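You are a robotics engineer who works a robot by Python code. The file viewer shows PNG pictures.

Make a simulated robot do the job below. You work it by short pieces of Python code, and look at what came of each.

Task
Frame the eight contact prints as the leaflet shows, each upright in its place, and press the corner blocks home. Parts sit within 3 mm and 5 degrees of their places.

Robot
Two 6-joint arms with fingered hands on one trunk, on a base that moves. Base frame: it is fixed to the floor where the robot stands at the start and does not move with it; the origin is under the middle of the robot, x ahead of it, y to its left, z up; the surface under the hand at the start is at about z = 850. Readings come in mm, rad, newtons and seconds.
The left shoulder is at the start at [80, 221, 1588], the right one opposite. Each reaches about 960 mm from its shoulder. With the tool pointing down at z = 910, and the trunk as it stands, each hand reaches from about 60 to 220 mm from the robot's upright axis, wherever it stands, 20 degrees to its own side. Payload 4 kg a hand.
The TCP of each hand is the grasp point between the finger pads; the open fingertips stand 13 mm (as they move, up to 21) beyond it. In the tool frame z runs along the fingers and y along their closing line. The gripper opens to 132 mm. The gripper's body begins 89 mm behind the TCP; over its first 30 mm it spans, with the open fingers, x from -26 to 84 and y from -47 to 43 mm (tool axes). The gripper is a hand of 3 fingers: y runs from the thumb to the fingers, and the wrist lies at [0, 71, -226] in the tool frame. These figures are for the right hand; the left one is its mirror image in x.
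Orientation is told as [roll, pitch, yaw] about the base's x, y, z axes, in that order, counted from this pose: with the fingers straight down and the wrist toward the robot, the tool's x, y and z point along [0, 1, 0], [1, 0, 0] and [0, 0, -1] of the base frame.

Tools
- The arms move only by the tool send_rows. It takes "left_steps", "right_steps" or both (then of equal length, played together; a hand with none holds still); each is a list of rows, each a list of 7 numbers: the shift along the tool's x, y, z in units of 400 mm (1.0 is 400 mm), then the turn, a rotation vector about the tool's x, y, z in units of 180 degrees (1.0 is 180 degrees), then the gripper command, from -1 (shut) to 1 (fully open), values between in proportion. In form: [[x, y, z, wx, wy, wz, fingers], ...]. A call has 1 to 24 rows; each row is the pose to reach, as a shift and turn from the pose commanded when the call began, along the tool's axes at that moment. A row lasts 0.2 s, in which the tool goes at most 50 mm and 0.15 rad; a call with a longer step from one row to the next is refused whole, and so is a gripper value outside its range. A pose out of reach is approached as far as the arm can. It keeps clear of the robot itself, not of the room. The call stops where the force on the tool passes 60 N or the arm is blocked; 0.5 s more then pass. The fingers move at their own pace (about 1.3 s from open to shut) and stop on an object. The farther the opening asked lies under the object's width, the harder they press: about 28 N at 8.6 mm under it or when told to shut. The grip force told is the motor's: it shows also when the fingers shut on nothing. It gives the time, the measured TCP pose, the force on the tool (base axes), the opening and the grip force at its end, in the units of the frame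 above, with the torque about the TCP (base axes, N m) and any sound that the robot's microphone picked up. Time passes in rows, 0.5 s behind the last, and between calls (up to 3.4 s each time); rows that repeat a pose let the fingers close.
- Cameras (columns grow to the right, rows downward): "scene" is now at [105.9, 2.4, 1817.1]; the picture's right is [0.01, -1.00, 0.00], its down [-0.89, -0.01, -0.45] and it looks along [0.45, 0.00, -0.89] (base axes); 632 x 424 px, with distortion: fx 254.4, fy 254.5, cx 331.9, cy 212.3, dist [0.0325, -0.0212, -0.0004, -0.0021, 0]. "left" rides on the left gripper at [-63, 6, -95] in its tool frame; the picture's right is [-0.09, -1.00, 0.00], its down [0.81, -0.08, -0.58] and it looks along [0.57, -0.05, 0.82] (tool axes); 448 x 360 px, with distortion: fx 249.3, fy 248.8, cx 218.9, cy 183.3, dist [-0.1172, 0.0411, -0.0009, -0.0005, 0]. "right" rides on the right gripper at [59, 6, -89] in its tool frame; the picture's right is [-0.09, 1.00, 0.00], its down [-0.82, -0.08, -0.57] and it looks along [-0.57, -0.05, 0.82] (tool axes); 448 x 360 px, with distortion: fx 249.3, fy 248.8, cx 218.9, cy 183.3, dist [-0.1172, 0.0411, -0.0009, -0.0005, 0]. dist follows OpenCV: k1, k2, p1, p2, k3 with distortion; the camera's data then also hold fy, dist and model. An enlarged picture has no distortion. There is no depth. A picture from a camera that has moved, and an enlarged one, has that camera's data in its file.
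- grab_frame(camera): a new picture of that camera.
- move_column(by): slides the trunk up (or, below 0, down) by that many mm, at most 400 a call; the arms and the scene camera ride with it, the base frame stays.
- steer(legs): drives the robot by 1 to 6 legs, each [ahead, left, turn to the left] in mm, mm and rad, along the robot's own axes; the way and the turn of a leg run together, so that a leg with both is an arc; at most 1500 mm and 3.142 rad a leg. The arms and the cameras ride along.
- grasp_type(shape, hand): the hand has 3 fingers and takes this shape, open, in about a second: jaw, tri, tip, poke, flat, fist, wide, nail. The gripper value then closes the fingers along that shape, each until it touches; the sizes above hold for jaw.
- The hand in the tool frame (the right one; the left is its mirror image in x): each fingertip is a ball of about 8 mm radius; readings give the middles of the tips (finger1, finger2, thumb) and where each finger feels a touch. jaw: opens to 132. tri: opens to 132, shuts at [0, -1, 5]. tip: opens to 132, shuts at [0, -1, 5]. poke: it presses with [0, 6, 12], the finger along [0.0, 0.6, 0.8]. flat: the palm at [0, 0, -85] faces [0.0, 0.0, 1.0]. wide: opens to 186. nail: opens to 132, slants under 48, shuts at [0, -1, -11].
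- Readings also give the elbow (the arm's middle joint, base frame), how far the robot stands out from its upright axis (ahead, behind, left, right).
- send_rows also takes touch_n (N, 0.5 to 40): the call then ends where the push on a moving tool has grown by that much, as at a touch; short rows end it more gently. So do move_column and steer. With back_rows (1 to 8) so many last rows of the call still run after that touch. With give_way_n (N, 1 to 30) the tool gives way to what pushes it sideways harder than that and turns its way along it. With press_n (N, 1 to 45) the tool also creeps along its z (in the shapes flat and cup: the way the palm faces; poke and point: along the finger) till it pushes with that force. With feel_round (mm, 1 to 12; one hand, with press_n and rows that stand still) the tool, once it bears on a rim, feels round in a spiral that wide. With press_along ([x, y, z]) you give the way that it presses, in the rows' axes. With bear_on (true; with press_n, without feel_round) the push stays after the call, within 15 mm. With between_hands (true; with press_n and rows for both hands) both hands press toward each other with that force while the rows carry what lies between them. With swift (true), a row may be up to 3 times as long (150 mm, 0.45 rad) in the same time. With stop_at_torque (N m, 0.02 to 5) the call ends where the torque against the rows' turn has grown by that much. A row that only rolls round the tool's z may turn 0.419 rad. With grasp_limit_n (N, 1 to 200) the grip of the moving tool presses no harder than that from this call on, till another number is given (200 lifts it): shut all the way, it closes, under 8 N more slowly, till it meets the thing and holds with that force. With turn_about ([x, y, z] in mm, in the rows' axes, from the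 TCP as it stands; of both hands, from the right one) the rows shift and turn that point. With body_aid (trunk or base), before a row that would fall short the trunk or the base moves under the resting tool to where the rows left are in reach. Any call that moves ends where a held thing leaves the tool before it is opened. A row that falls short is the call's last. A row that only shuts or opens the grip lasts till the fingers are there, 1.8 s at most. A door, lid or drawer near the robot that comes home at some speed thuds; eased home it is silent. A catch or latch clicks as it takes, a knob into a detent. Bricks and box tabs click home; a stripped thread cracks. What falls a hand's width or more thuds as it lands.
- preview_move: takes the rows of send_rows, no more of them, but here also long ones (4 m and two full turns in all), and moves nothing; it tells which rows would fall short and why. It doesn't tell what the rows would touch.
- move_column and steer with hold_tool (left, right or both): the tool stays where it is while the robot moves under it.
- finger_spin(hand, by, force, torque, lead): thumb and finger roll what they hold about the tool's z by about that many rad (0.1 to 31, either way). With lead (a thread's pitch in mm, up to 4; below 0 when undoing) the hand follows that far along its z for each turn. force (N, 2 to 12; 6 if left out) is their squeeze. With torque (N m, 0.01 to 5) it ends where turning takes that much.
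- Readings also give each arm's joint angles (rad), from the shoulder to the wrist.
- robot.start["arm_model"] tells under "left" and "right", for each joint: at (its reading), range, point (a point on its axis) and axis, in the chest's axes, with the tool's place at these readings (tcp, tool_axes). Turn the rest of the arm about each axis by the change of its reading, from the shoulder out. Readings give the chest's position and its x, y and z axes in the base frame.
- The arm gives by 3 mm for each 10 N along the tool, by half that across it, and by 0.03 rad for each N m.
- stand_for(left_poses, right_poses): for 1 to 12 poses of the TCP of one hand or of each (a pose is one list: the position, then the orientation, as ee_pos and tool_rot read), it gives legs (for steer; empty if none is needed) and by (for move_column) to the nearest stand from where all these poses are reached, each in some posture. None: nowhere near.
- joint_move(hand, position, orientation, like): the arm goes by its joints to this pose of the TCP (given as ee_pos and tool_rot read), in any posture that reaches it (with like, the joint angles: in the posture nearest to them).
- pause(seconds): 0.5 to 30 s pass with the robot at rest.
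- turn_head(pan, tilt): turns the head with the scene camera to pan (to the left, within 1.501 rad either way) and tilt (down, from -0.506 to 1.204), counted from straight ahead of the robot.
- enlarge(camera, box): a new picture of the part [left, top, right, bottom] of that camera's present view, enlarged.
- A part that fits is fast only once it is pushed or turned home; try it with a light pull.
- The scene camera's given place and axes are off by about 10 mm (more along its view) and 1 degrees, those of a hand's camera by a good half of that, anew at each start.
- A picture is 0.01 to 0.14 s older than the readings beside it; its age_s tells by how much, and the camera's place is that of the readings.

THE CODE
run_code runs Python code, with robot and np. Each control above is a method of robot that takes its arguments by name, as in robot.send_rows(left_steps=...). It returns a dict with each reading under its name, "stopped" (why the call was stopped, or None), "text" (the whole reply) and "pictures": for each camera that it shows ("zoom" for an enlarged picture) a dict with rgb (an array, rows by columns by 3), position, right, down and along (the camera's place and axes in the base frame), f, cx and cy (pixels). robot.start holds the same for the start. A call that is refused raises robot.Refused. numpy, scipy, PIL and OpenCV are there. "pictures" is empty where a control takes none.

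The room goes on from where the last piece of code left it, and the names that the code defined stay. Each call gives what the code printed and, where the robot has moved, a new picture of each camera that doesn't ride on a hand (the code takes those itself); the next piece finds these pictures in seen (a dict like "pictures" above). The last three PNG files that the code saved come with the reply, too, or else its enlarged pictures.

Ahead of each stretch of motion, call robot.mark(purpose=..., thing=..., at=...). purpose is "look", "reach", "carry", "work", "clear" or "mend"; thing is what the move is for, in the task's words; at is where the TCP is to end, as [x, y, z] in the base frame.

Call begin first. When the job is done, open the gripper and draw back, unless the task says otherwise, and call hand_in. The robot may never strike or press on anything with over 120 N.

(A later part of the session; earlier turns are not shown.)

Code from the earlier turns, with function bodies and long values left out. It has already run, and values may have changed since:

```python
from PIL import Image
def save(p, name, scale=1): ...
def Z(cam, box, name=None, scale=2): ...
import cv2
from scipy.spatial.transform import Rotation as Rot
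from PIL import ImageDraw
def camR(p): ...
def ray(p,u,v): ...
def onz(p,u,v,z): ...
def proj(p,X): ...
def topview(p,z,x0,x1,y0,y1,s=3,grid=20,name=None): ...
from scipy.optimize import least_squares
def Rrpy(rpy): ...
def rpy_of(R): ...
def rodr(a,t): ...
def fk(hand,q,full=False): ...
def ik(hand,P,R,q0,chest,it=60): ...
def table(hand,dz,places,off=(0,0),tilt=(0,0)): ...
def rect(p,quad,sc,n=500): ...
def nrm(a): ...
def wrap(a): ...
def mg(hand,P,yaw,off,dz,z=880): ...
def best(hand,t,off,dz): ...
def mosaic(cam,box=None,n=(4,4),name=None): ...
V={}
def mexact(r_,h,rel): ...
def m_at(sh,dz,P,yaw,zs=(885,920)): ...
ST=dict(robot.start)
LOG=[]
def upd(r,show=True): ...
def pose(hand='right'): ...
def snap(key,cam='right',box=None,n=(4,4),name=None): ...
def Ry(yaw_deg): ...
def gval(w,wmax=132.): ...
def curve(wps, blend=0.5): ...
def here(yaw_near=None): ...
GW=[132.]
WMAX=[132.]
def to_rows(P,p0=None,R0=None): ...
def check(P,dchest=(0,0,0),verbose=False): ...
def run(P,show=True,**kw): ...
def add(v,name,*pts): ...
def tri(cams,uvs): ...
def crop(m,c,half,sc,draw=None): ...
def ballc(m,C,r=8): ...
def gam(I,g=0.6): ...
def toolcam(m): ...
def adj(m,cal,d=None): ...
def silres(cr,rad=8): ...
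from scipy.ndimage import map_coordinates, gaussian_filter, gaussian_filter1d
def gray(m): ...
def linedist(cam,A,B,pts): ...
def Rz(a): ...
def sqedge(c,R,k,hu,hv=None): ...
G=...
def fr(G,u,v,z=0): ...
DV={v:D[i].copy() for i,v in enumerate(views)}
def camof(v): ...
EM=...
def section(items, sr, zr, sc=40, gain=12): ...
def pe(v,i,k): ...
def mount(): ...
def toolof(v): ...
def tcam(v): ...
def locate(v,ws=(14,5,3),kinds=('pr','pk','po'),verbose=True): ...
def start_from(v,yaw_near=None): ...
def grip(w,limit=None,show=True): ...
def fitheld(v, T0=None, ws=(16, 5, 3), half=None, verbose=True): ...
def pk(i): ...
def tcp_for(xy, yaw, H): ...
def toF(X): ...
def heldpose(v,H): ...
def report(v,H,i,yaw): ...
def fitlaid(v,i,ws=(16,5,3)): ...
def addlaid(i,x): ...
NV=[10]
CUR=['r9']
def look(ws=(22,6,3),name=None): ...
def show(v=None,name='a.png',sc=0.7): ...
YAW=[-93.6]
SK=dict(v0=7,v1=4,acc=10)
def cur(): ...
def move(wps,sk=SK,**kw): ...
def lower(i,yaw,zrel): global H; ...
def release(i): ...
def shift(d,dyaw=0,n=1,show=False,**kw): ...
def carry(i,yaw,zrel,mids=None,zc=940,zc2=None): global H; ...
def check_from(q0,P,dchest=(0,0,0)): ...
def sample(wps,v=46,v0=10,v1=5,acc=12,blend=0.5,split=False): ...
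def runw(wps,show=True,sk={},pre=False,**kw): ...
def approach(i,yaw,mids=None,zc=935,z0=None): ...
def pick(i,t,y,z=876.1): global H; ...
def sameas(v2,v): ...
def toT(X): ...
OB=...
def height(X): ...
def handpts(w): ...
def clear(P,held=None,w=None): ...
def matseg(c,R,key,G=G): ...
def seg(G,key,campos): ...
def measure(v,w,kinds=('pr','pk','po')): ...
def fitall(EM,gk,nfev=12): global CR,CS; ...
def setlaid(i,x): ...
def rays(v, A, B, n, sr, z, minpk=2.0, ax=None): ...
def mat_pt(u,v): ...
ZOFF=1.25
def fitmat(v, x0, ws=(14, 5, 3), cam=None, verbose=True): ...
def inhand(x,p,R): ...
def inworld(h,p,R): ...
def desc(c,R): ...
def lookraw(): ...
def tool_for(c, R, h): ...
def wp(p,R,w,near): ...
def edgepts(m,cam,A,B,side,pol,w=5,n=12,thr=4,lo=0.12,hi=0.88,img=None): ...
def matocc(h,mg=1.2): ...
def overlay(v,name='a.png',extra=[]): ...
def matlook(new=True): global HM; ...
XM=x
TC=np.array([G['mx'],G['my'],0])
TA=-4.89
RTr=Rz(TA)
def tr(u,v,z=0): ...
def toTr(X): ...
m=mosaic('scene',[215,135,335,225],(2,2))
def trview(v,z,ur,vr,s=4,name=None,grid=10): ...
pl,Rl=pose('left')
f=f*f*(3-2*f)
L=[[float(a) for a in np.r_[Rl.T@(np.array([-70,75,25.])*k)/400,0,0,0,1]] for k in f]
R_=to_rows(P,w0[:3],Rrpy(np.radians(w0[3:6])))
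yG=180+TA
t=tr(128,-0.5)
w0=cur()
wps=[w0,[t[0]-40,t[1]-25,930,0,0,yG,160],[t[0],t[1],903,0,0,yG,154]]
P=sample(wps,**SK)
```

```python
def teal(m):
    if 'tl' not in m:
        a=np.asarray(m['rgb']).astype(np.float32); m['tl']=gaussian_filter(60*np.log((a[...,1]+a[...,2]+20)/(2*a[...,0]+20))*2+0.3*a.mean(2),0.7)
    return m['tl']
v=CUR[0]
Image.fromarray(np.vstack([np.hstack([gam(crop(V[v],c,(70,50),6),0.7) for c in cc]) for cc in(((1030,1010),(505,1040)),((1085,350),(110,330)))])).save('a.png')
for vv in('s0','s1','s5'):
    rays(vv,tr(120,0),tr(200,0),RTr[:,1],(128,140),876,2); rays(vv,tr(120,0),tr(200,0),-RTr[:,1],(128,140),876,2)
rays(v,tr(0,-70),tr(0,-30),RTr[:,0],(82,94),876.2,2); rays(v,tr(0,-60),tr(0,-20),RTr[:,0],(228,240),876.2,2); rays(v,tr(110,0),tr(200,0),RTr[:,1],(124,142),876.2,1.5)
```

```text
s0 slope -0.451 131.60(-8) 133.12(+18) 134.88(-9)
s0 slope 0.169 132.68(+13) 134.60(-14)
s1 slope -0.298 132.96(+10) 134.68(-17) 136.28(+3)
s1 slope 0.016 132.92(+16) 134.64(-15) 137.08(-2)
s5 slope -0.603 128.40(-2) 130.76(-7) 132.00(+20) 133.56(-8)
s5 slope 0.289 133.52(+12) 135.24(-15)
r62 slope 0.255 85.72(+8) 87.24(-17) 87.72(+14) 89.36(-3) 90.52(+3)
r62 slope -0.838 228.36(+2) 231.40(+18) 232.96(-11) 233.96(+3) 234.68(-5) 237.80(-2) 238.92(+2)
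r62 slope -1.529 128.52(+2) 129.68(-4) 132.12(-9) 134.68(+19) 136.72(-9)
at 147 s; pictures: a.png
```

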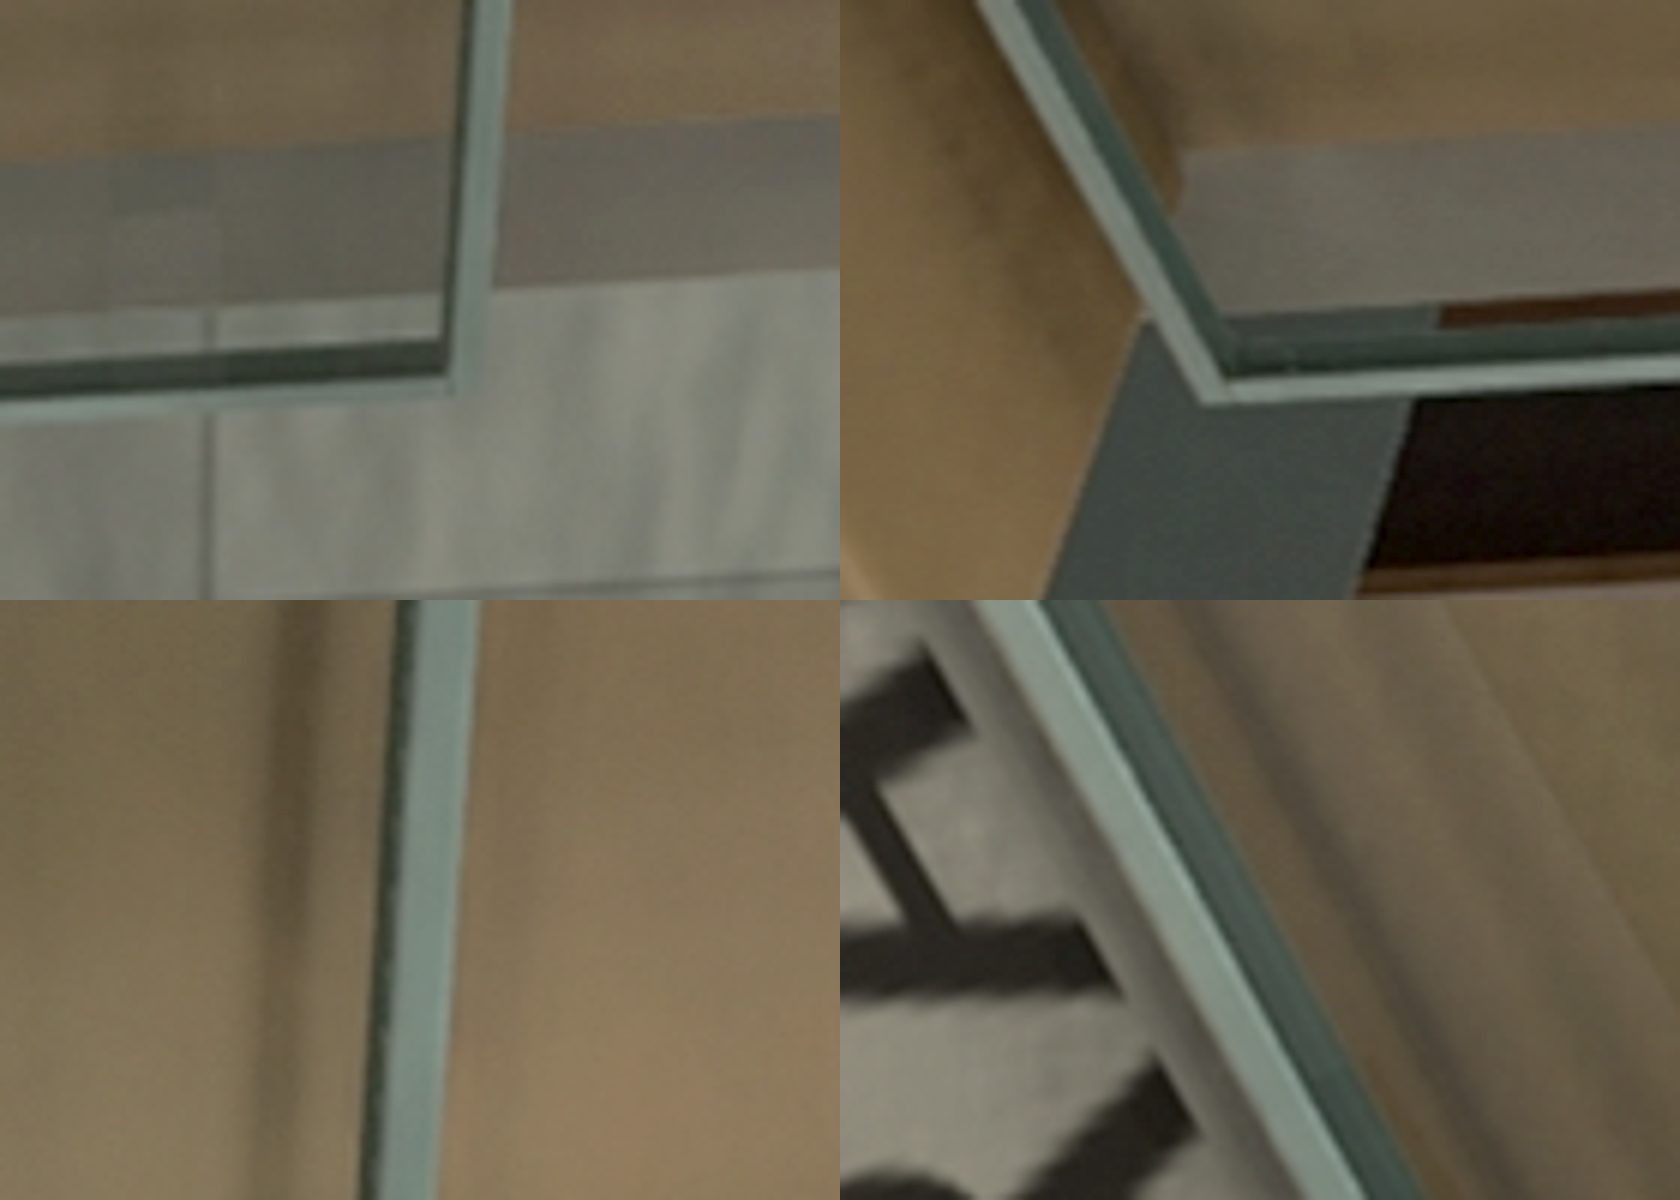

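```python
GK=[(k,(j/q,(j+1)/q)) for k in range(4) for q in [6 if k%2==0 else 3] for j in range(q)]
def gseg(c,R,key,ins=1.5):
    A,B,n=sqedge(c,R,key[0],73.55-ins,134.53-ins); f=key[1]; return A+(B-A)*f[0],A+(B-A)*f[1],n
def fitglass(v,x0,ws=(8,4,3),cam=None,verbose=True,flat=False):
    cam=cam or tcam(v); x=np.array(x0,float); x00=x.copy()
    for w in ws:
        R=Rot.from_rotvec(x[3:]).as_matrix(); em=[]
        for key in GK:
            A,B,n=gseg(x[:3],R,key); dd=cam['position']-A
            if dd@n>-0.1*abs(dd@R[:,2]): continue
            pts=edgepts(V[v],cam,A,B,n,1,w=w,thr=4,lo=0.05,hi=0.95)
            if len(pts): em.append((key,np.array([pts[:len(pts)//2].mean(0),pts[len(pts)//2:].mean(0)])))
        def res(y,raw=False):
            R=Rot.from_rotvec(y[3:]).as_matrix(); o=np.concatenate([linedist(cam,*gseg(y[:3],R,k)[:2],p) for k,p in em])
            if raw: return o
            o=o/max(0.4,w/4); return np.r_[np.sign(o)*np.sqrt(2*np.log1p(o**2/2)),(y[:3]-x00[:3])/30,(y[3:]-x00[3:])/0.3]
        x=least_squares(res,x,x_scale='jac').x
    o=res(x,True); EM[v+'g']=em
    if verbose: print('glass fit: edges',[sum(k[0]==j for k,_ in em) for j in range(4)],'res',round(1.48*np.median(abs(o)),2),'out',int((abs(o)>1.5).sum()))
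    return x
XG=fitglass(v,np.r_[tr(159.3,1.2,876.2),0,0,np.radians(TA)],cam=camof(v)); print(toTr(XG[:3]),np.degrees(XG[3:]))
p,R=toolof(v); print('tool in tray',toTr(p))
robot.mark(purpose="work",thing="glass",at=[float(a) for a in tr(108,0,880)])
w0=cur(); w1=w0.copy(); w1[:2]=tr(126,toTr(XG[:3])[1])[:2]; w1[2]=877.5
r=runw([w0,w1],sk=dict(v=5,v0=5,v1=1.5,acc=1),touch_n=2)
v=lookraw(); XG=fitglass(v,XG,cam=camof(v),ws=(10,4,3)); print(toTr(XG[:3]),np.degrees(XG[3:]),toTr(toolof(v)[0])); show()
```

```text
glass fit: edges [5, 3, 5, 0] res 0.09 out 0
[159.22   1.   876.44] [ 0.11  0.   -4.84]
tool in tray [127.24   1.56 902.82]
t 148.8 stop: stopped in row 7 (right hand): the force on the tool changed by as much as was asked; the commanded pose now lies on the row's line, as far along as the tool got | pos [741.7, 246.4, 879.8] rot [  0.11   0.52 175.04] F [-0.9, -0.3, 2.5] w 152.4 gf 0.0
    right_wrist_torque: [-0.01, -0.13, 0.02] | right_fingertips: [[11.3, 85.3, -1.0], [-11.9, 84.7, -1.2], [0.7, -86.7, -3.3]] | right_touch: [-, -, [-0.3, -86.8, 4.5]] | right_joint angles: [-0.421, 0.609, 0.0, 1.087, -0.367, -1.08, -2.562] | right joints allow a turn about the tool's z of: [1.047, -0.349] | robot x, y, heading: [49.0, 231.9, 0.004] | chest position: [52.1, 232.2, 1388.2] | stopped in row 7 (right hand): the force on the tool changed by as much as was asked; the commanded pose now lies on the row's line, as far along as the tool got
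STOPPED stopped in row 7 (right hand): the force on the tool changed by as much as was asked; the commanded pose now lies on the row's line, as far along as the tool got
glass fit: edges [3, 3, 5, 0] res 0.12 out 0
[159.83  -0.64 875.99] [-0.02  0.04 -4.91] [127.2   -0.73 879.05]
at 149 s; pictures: scene, a.png
```

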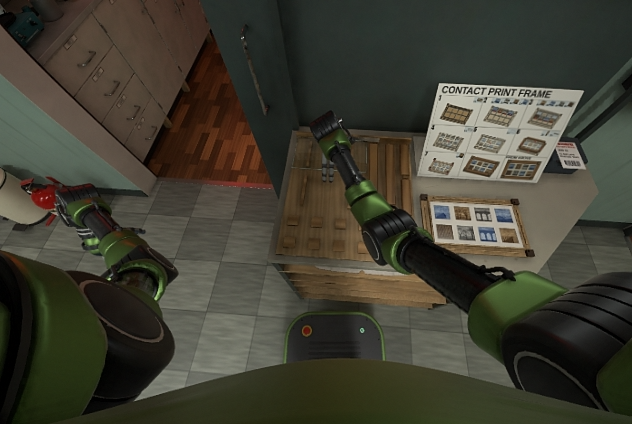

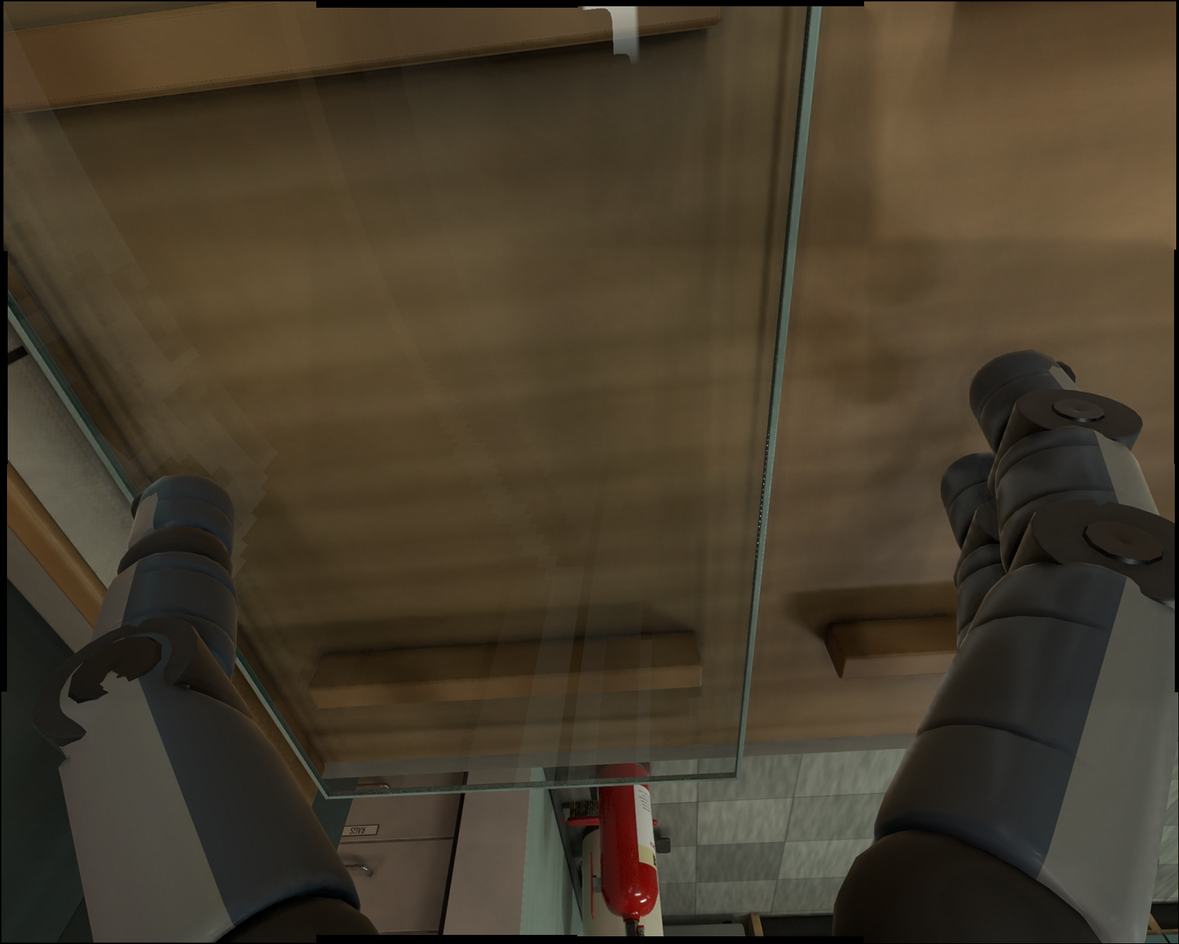

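```python
g=gval(154,186)
rows=[[0,s/400,0,0,0,0,g] for s in(0.5,2.5,6,10,14,17.5,19.5,20)]
upd(robot.send_rows(right_steps=rows,press_n=4))
v=lookraw(); x0=XG.copy(); x0[:3]-=RTr[:,0]*19
XG2=fitglass(v,x0,cam=camof(v),ws=(30,10,4,3)); print(toTr(XG2[:3]),np.degrees(XG2[3:]),toTr(toolof(v)[0])); show()
```

```text
t 151.1 stop: None | pos [723.8, 247.4, 877.2] rot [  0.11   1.09 174.98] F [0.7, -0.7, 4.7] w 151.1 gf 0.0
    right_wrist_torque: [-0.04, -0.36, -0.01] | right_fingertips: [[11.3, 85.3, -1.0], [-11.9, 84.7, -1.2], [0.7, -86.7, -3.3]] | right_touch: [-, -, [0.0, -87.0, 4.5]] | right_joint angles: [-0.438, 0.548, 0.0, 1.182, -0.379, -1.114, -2.553] | right joints allow a turn about the tool's z of: [1.396, -0.349] | robot x, y, heading: [49.0, 231.9, 0.004] | chest position: [51.7, 232.4, 1387.5]
glass fit: edges [3, 3, 5, 0] res 0.07 out 0
[143.91  -0.22 875.66] [-0.02 -0.06 -4.89] [107.49  -0.17 877.12]
at 151 s; pictures: scene, a.png
```

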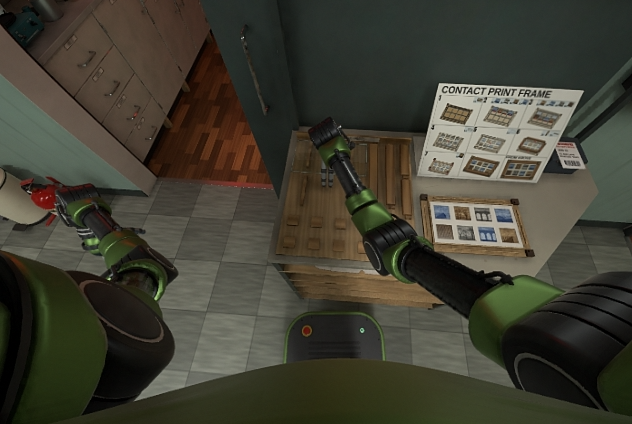

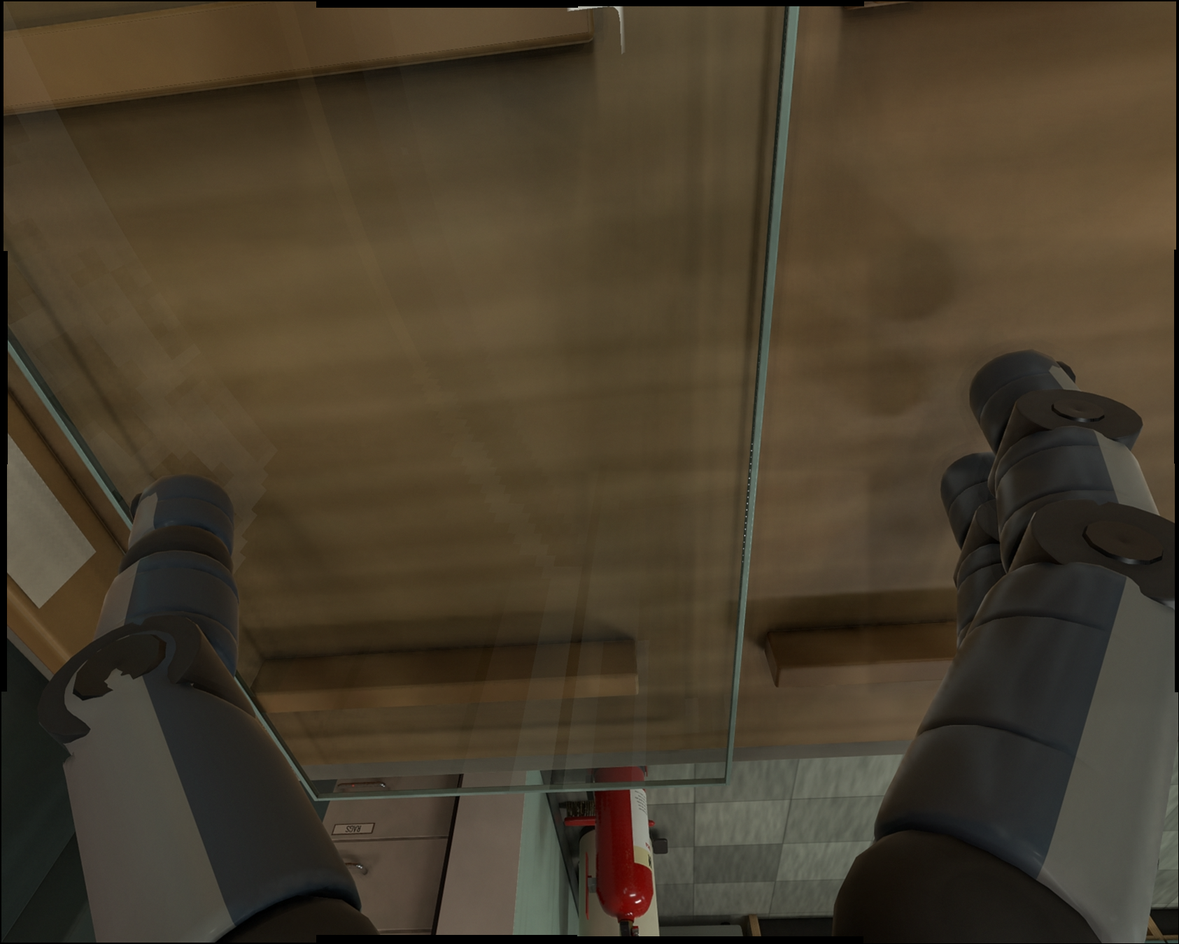

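```python
gc=toTr(XG2[:3]); tG=tr(gc[0]-0.8,gc[1]); yG=180+np.degrees(XG2[5])
robot.mark(purpose="reach",thing="glass",at=[float(tG[0]),float(tG[1]),873.8])
w0=cur(); w0[4]=0.25; w0[2]-=1.2    # the unloaded pose, without the give of the arm
wps=[w0,[w0[0],w0[1],890,0,0,yG,156],[tG[0],tG[1],890,0,-0.75,yG,156],[tG[0],tG[1],878,0,-0.75,yG,156]]
move(wps,sk=dict(v=12,v0=4,v1=1.5,acc=3))
def glassrel(x0,ws=(25,8,4,3)):
    v=lookraw(); p,R=toolof(v); h=fitglass(v,inhand(x0,p,R) if len(x0)==6 and x0[2]>500 else x0,ws=ws); c,Rg=inworld(h,p,R)
    print('glass in hand',h[:3],'world',desc(c,Rg)); 
    tl=Rot.from_rotvec(h[3:]).as_matrix()
    print('  glass mid at real tool z: fingers',[round((h[:3]+tl@[-73.5,s,-1])[2]+ZOFF,2) for s in(-12,12)],'thumb',round((h[:3]+tl@[73.5,0,-1])[2]+ZOFF,2),'yaw in hand',round(np.degrees(np.arctan2(-tl[0,0],-tl[1,0])),2))
    return h
HG=glassrel(XG2); show()
```

```text
[8] margin 0.43 every row is in reach
t 153.2 stop: None | pos [756.7, 244.4, 877.0] rot [ -0.06  -0.69 174.92] F [1.3, 0.1, 0.9] w 158.2 gf 0.1
    right_wrist_torque: [-0.01, -0.02, -0.03] | right_fingertips: [[11.6, 86.1, -2.8], [-11.4, 84.2, -2.6], [0.4, -85.7, -2.3]] | right_joint angles: [-0.403, 0.67, 0.0, 0.977, -0.353, -1.049, -2.564] | right joints allow a turn about the tool's z of: [0.873, -0.349] | robot x, y, heading: [49.0, 231.9, 0.004] | chest position: [52.7, 231.2, 1387.2]
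glass fit: edges [5, 3, 5, 0] res 0.11 out 0
glass in hand [0.53 2.67 1.31] world at [753.25 244.37 876.87] tilt [-0.05 -0.02] yaw -4.78
  glass mid at real tool z: fingers [np.float64(4.47), np.float64(4.51)] thumb 2.64 yaw in hand 0.2
at 153 s; pictures: scene, a.png
```

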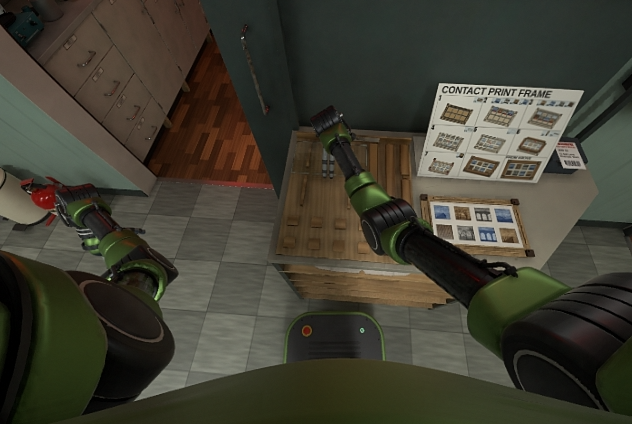

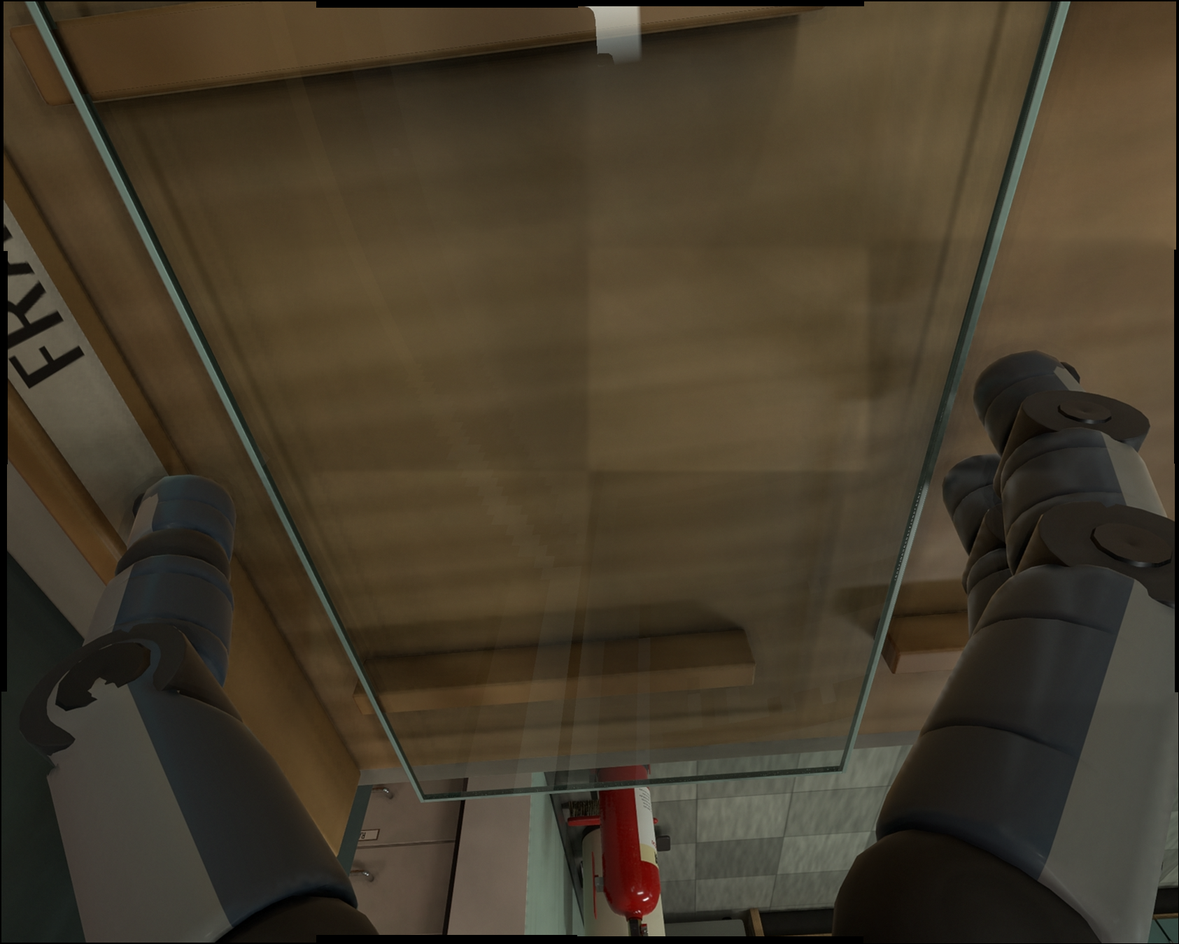

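```python
def tshift(d,n=3,rv=(0,0,0),show=True,**kw):
    fr_=np.array([0.45,0.85,1.0]) if n==3 else np.linspace(0,1,n+1)[1:]
    rows=[[float(a) for a in np.r_[np.array(d)*k/400,np.array(rv)*k/180,gval(GW[0],WMAX[0])]] for k in fr_]
    return upd(robot.send_rows(right_steps=rows,**kw),show)
tshift([0.5,3.2,3.4],touch_n=3)
h0=HG.copy(); h0[:3]-=[0.5,3.2,3.4]
HG=glassrel(h0)
```

```text
t 154.2 stop: None | pos [754.8, 245.9, 875.0] rot [ -0.06  -0.69 174.92] F [0.6, 0.8, 0.3] w 158.2 gf 0.0
    right_wrist_torque: [-0.03, -0.01, -0.02] | right_fingertips: [[11.6, 86.1, -2.8], [-11.4, 84.2, -2.6], [0.4, -85.7, -2.3]] | right_joint angles: [-0.407, 0.661, 0.0, 0.984, -0.354, -1.045, -2.56] | right joints allow a turn about the tool's z of: [0.873, -0.349] | robot x, y, heading: [49.0, 231.9, 0.004] | chest position: [52.7, 231.2, 1387.2]
glass fit: edges [5, 3, 5, 0] res 0.13 out 0
glass in hand [ 0.47 -0.07 -2.05] world at [754.03 244.29 875.97] tilt [-0.01  0.05] yaw -4.81
  glass mid at real tool z: fingers [np.float64(1.02), np.float64(1.07)] thumb -0.65 yaw in hand 0.18
at 154 s; pictures: scene, 1290_zoom.png, 1291_zoom.png, 1292_zoom.png
```

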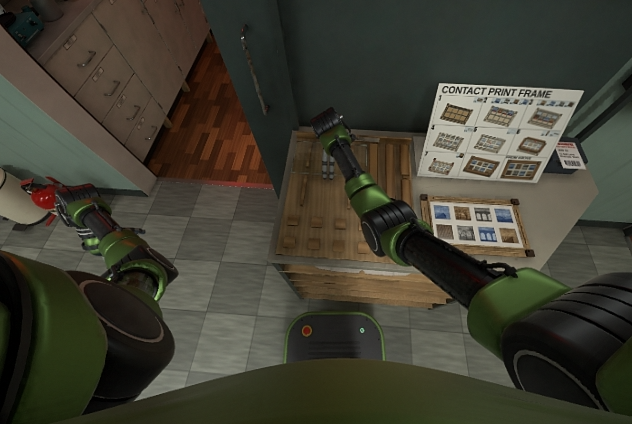

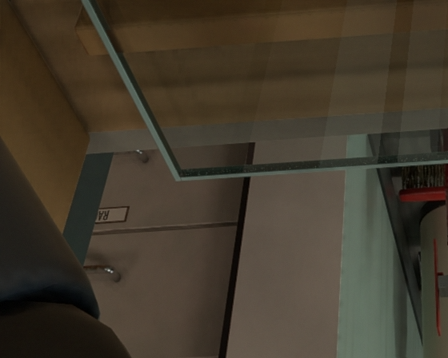

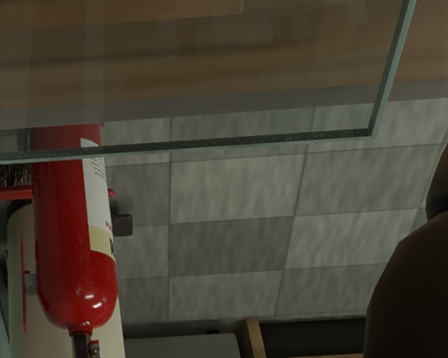

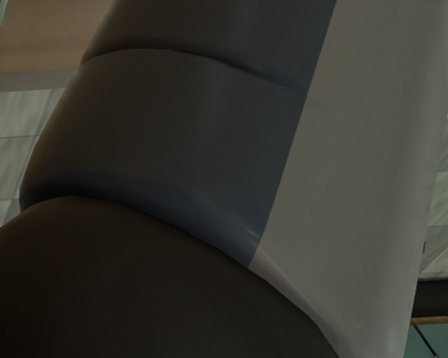

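```python
grip(0,7.5); HG=glassrel(HG,ws=(12,5,3)); show()
```

```text
t 155.5 stop: None | pos [755.0, 245.8, 875.5] rot [ -0.06  -0.57 174.92] F [0.3, -0.6, 1.5] w 148.2 gf 7.9
    right_mean force: [-0.1, -0.03, 0.4] | right_wrist_torque: [-0.02, 0.01, -0.03] | right_fingertips: [[11.6, 80.4, 1.0], [-12.3, 79.9, 1.7], [0.0, -82.1, 0.9]] | right_touch: [[12.7, 73.7, 0.2], [-12.5, 73.1, 1.2], [-0.2, -73.1, -0.4]] | right_joint angles: [-0.407, 0.661, 0.0, 0.986, -0.354, -1.045, -2.56] | right joints allow a turn about the tool's z of: [0.873, -0.349] | robot x, y, heading: [49.0, 231.9, 0.004] | chest position: [52.5, 231.2, 1387.2]
glass fit: edges [5, 3, 5, 0] res 0.14 out 0
glass in hand [ 0.33  0.02 -1.63] world at [754.14 244.35 876.07] tilt [-0.    0.05] yaw -4.80
  glass mid at real tool z: fingers [np.float64(1.37), np.float64(1.42)] thumb -0.16 yaw in hand 0.19
at 156 s; pictures: scene, a.png
```

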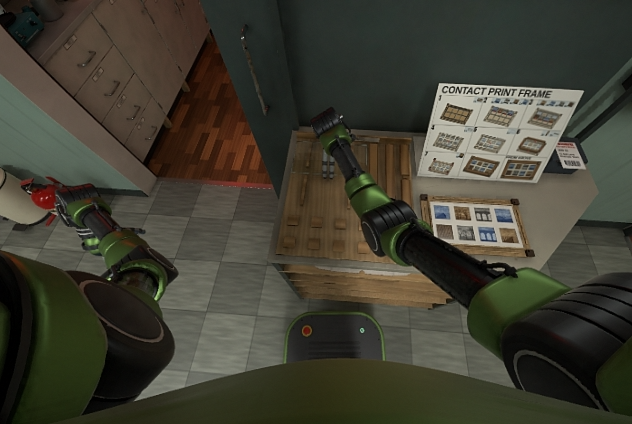

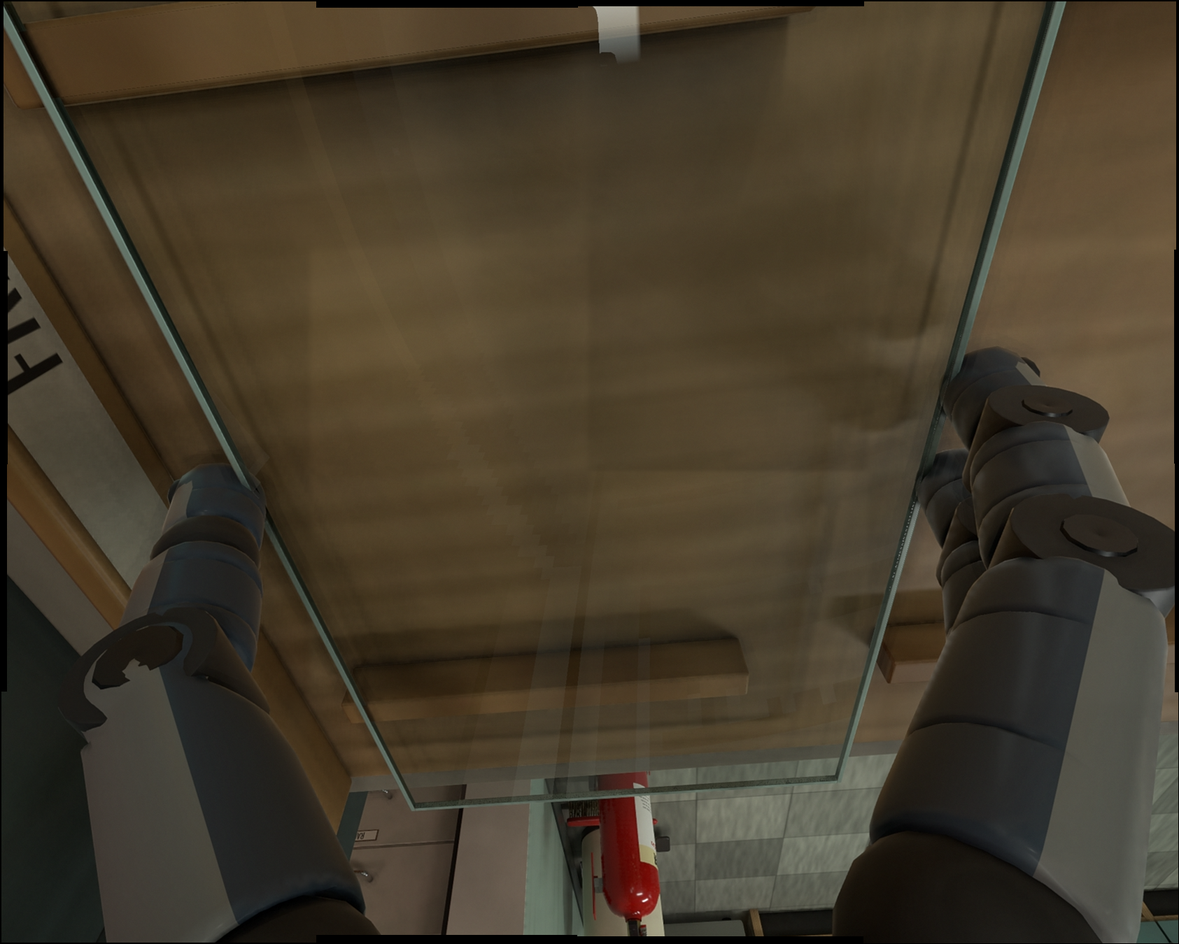

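```python
robot.mark(purpose="carry",thing="glass",at=[492.3,-220.5,882])
w0=cur(); w1=w0.copy(); w1[2]+=24; w1[0]-=2
runw([w0,w1],sk=dict(v=8,v0=1.5,v1=3,acc=2.5)); HG=glassrel(HG,ws=(12,5,3)); show()
```

```text
t 157.2 stop: stopped in row 6 (right hand): the held thing left the tool; the commanded pose is now the measured one | pos [751.2, 246.0, 891.7] rot [  0.    -1.09 174.98] F [0.5, 0.1, 0.2] w 117.6 gf 0.1
    right_wrist_torque: [0.01, 0.0, 0.0] | right_fingertips: [[11.6, 64.7, 6.6], [-11.2, 65.9, 5.8], [0.2, -66.6, 5.0]] | right_joint angles: [-0.407, 0.661, 0.0, 1.04, -0.342, -1.105, -2.585] | right joints allow a turn about the tool's z of: [1.047, -0.349] | robot x, y, heading: [49.0, 231.9, 0.004] | chest position: [52.6, 231.2, 1387.2] | stopped in row 6 (right hand): the held thing left the tool; the commanded pose is now the measured one
STOPPED stopped in row 6 (right hand): the held thing left the tool; the commanded pose is now the measured one
glass fit: edges [0, 1, 0, 0] res 0.0 out 0
glass in hand [-0.05  0.04 -2.38] world at [751.79 245.04 895.39] tilt [ 0.45 -0.06] yaw -4.69
  glass mid at real tool z: fingers [np.float64(1.42), np.float64(1.24)] thumb -1.6 yaw in hand 0.3
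at 161 s; pictures: scene, a.png
```

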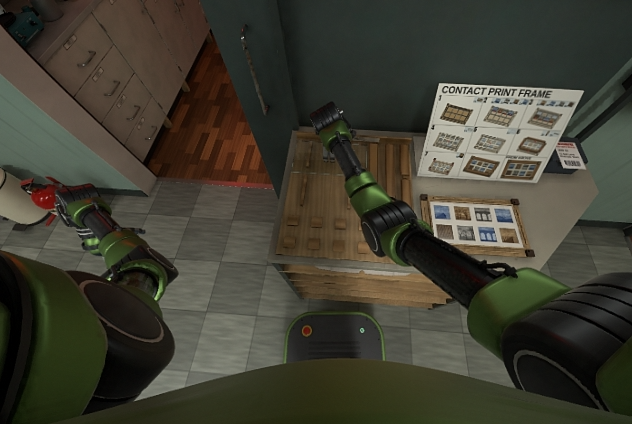

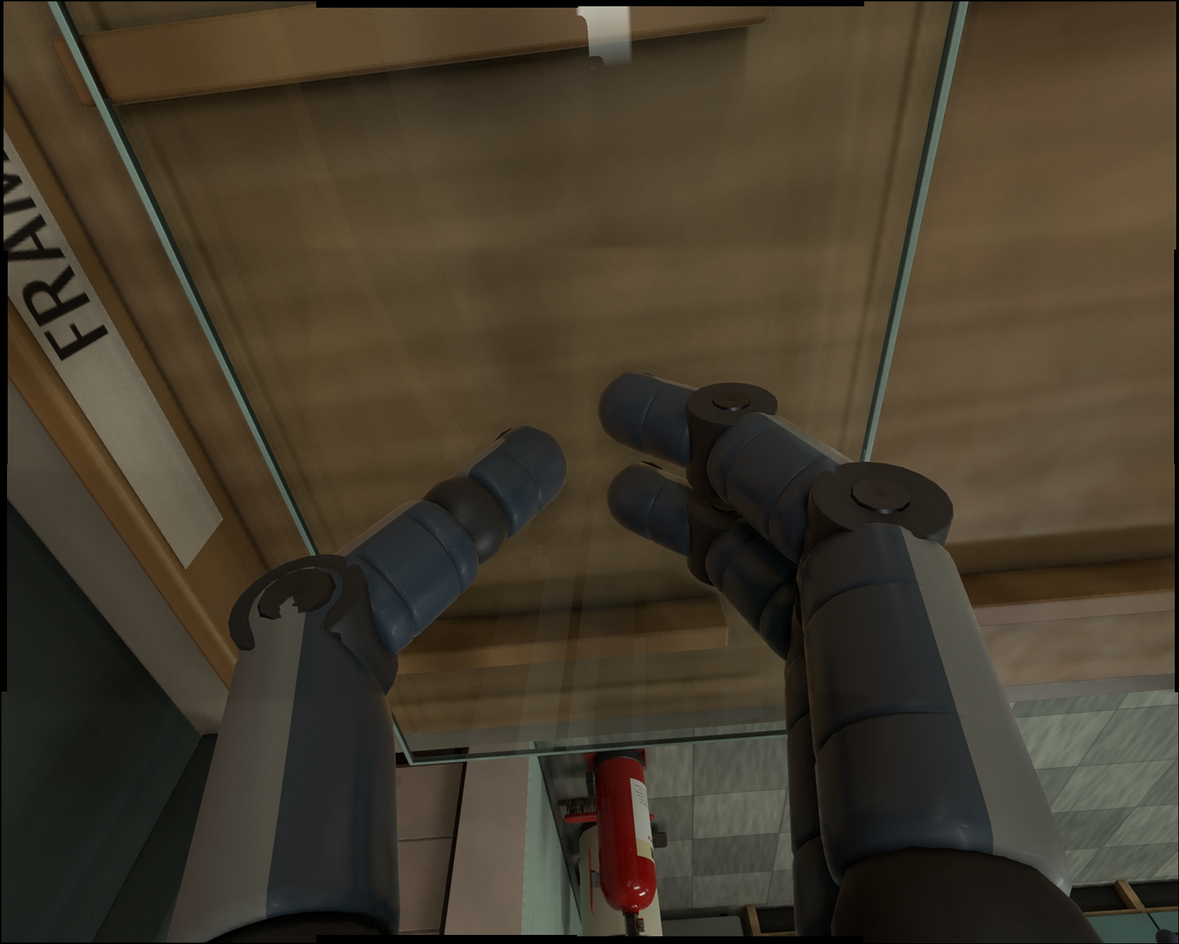

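```python
v=CUR[0]; p,R=toolof(v); XG3=fitglass(v,XG2,cam=camof(v),ws=(25,8,4,3)); print(toTr(XG3[:3]),np.degrees(XG3[3:]),'tool',toTr(p))
def on_x(cam,uv,x):
    o,d=ray(cam,*uv); return o+d*(x-o[0])/d[0]
for vv,pts in(('r66',[(1045,408),(1100,535)]),('r59',[(1305*.7,571*.7),(1500*.7,742*.7)]),('r8',[(1213*.7,570*.7),(1427*.7,727*.7)])):
    print(vv,V[vv]['tips'][0],[on_x(tcam(vv),np.array(q)/0.7,x) for q,x in zip(pts,(21,22))])
print(NV, [ (k,V[k]['tips'][0]) for k in list(V)[-6:] if 'tips' in V[k]])
print(LOG[-1]['text'])
```

```text
glass fit: edges [4, 3, 3, 0] res 0.09 out 0
[141.61  -1.44 877.04] [ 0.09  0.04 -4.84] tool [137.85  -0.81 893.01]
r66 [11.6 86.1 -2.8] [array([ 21. ,  73.7, -23.6]), array([ 22.  ,  60.69, -53.96])]
r59 [12.1 47.9  4.8] [array([ 21.  ,  56.37, -17.44]), array([ 22.  ,  57.19, -50.64])]
r8 [11.9 33.4  5.3] [array([ 21.  ,  46.63, -15.3 ]), array([ 22.  ,  52.72, -48.  ])]
[69] [('r63', array([11.3, 85.3, -1. ])), ('r64', array([11.3, 85.3, -1. ])), ('r65', array([11.6, 86.1, -2.8])), ('r66', array([11.6, 86.1, -2.8])), ('r67', array([11.6, 80.4,  1. ])), ('r68', array([11.6, 64.7,  6.6]))]
time: 157.2
left_ee_pos: [418.3, 898.9, 811.3]
left_tool_rot: [-0.002, 0.003, 0.004]
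left_contact_force: [0.2, -0.4, -0.5]
left_wrist_torque: [-0.03, -0.01, -0.02]
left_gripper_width: 132.1
left_grip_force: 0.0
left_shape: jaw
left_fingertips: [[-11.8, 74.1, 5.1], [12.3, 74.7, 4.0], [-0.7, -74.3, 4.4]]
left_joint angles: [0.892, 0.562, 0.0, 0.972, -0.569, -1.957, -0.997]
left_elbow: [270.4, 631.0, 1089.3]
right_ee_pos: [751.2, 246.0, 891.7]
right_tool_rot: [0.0, -0.019, 3.054]
right_contact_force: [0.5, 0.1, 0.2]
right_wrist_torque: [0.01, 0.0, 0.0]
right_gripper_width: 117.6
right_grip_force: 0.1
right_shape: wide
right_fingertips: [[11.6, 64.7, 6.6], [-11.2, 65.9, 5.8], [0.2, -66.6, 5.0]]
right_joint angles: [-0.407, 0.661, 0.0, 1.04, -0.342, -1.105, -2.585]
right_elbow: [368.7, 117.6, 1112.2]
right joints allow a turn about the tool's z of: [1.047, -0.349]
trunk travel left (down, up): [-640.0, 200.0]
robot x, y, heading: [49.0, 231.9, 0.004]
stands out: [782.0, 290.0, 723.0, 312.0]
chest position: [52.6, 231.2, 1387.2]
chest axes: [[1.0, 0.0029, -0.0028], [-0.0029, 1.0, -0.0018], [0.0028, 0.0018, 1.0]]
head pan, tilt: [0.007, 1.098]
stopped in row 6 (right hand): the held thing left the tool; the commanded pose is now the measured one
at 161 s; pictures: none, as the robot has not moved
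```

```python
def glassview(v,h,ur,vr,dz=-2,s=6):
    R=Rot.from_rotvec(h[3:]).as_matrix(); us=np.arange(ur[1],ur[0],-1/s); vs=np.arange(vr[1],vr[0],-1/s); Vv,Uu=np.meshgrid(vs,us)
    X=h[:3]+np.stack([Uu.ravel(),Vv.ravel(),np.full(Uu.size,dz)],1)@R.T; uv=proj(tcam(v),X).astype(np.float32).reshape(Uu.shape+(2,))
    I=gam(Image.fromarray(cv2.remap(V[v]['rgb'],uv[...,0],uv[...,1],cv2.INTER_CUBIC)),0.6); d=ImageDraw.Draw(I)
    for u in range(int(ur[0]),int(ur[1]),10):
        d.text((0,(ur[1]-u)*s-5),str(u),fill=(255,255,0))
        for w in range(int(vr[0]),int(vr[1]),10): d.point([((vr[1]-w)*s,(ur[1]-u)*s)],fill=(0,255,0))
    return I
h66=fitglass('r66',[0.47,-0.07,-2.05,*HG[3:]],ws=(10,4,3)); h67=fitglass('r67',np.r_[0.33,0.02,-1.63,h66[3:]]); h68=inhand(XG3,*toolof('r68'))
for vv,h in(('r66',h66),('r67',h67),('r68',h68)):
    p,R=toolof(vv); c,Rg=inworld(h,p,R); print(vv,h[:3])
    rays(vv,c+Rg@[-30,0,0],c+Rg@[30,0,0],Rg[:,1],(-90,-70),c[2]-2,1.5); rays(vv,c+Rg@[0,-81,0],c+Rg@[0,-78,0],Rg[:,0],(70,85),c[2]-2,1.5);  rays(vv,c+Rg@[0,79,0],c+Rg@[0,83,0],Rg[:,0],(-52,-36),c[2]-2,1.5)
Image.fromarray(np.hstack([glassview(vv,h,(-80,90),(-100,-30)) for vv,h in(('r66',h66),('r67',h67),('r68',h68))])).save('a.png')
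Image.fromarray(np.vstack([np.hstack([gam(crop(V[vv],c,(130,130),3),0.6) for c in((300,730),(1400,600))]) for vv in('r66','r67')])).save('b.png')
```

```text
glass fit: edges [5, 3, 5, 0] res 0.13 out 0
glass fit: edges [5, 3, 5, 0] res 0.14 out 0
r66 [ 0.47 -0.07 -2.05]
r66 slope 0.070 -82.76(+6) -82.56(+4) -82.24(+4) -82.00(+6) -81.76(+6) -81.48(+6) -81.24(+6) -81.00(+6) -80.72(+6) -80.48(+6) -80.24(+6) -79.96(+6) -79.72(+6) -79.48(+6) -79.20(+6) -78.96(+6) -78.68(+6) -78.44(+7) -78.20(+6) -77.92(+6) -77.68(+5) -77.48(+5) -77.16(+6) -76.92(+5) -76.72(+5) -76.32(+2) -76.04(+2) -75.68(-3) -75.36(-3) -74.68(+3) -74.40(-13) -74.16(+2) -73.44(+2) -73.16(+2)
r66 slope -0.760 72.04(-8) 72.48(-6) 73.08(+15) 73.40(+25) 73.76(-3) 74.96(-10) 77.40(-14) 77.68(-14) 78.04(-14) 78.24(-14) 78.60(-14) 79.20(-9)
r66 slope 0.377 -39.56(+4) -38.96(-3)
r67 [ 0.33  0.02 -1.63]
r67 slope 0.069 -82.92(+5) -82.72(+5) -82.44(+5) -82.16(+6) -81.92(+6) -81.68(+6) -81.40(+6) -81.16(+6) -80.88(+6) -80.64(+6) -80.40(+6) -80.12(+6) -79.88(+6) -79.64(+6) -79.36(+6) -79.12(+6) -78.88(+6) -78.60(+7) -78.36(+6) -78.08(+6) -77.84(+5) -77.64(+5) -77.48(+2) -77.32(+6) -77.08(+5) -76.88(+5) -76.72(+2) -76.48(+2) -76.20(+2) -75.76(-4) -75.44(-3) -74.76(+3) -74.48(-12) -74.24(+2) -73.56(+2) -73.28(+2)
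r67 slope -0.757 72.04(-9) 72.48(-6) 73.08(+15) 73.40(+25) 73.76(-3) 74.96(-10) 77.92(-13) 78.20(-14) 78.44(-14) 78.96(-14) 79.36(-13) 79.88(-8)
r67 slope 0.375 -39.56(+5) -39.00(-3)
r68 [ 0.63 -4.07 15.9 ]
r68 slope 0.063 -84.16(+5) -83.88(+5) -83.64(+5) -83.40(+5) -83.16(+6) -82.92(+6) -82.68(+6) -82.44(+6) -82.16(+6) -81.92(+6) -81.68(+6) -81.40(+6) -81.16(+6) -80.92(+6) -80.68(+6) -80.40(+6) -80.16(+6) -79.92(+6) -79.64(+6) -79.40(+6) -79.16(+9) -78.92(+7) -78.64(+7) -78.40(+7) -78.16(+7) -77.88(+2) -77.64(+2) -77.40(+2) -75.08(-3) -74.72(-3) -74.08(+2) -73.84(-12) -72.72(+2)
r68 slope -0.673 72.12(-9) 72.56(+3) 73.16(+27) 73.56(-2) 74.72(-12) 77.04(-3) 77.36(+2)
r68 slope 0.299 -51.84(+2) -51.16(+3) -41.72(+5) -41.04(-2)
at 161 s; pictures: a.png, b.png
```

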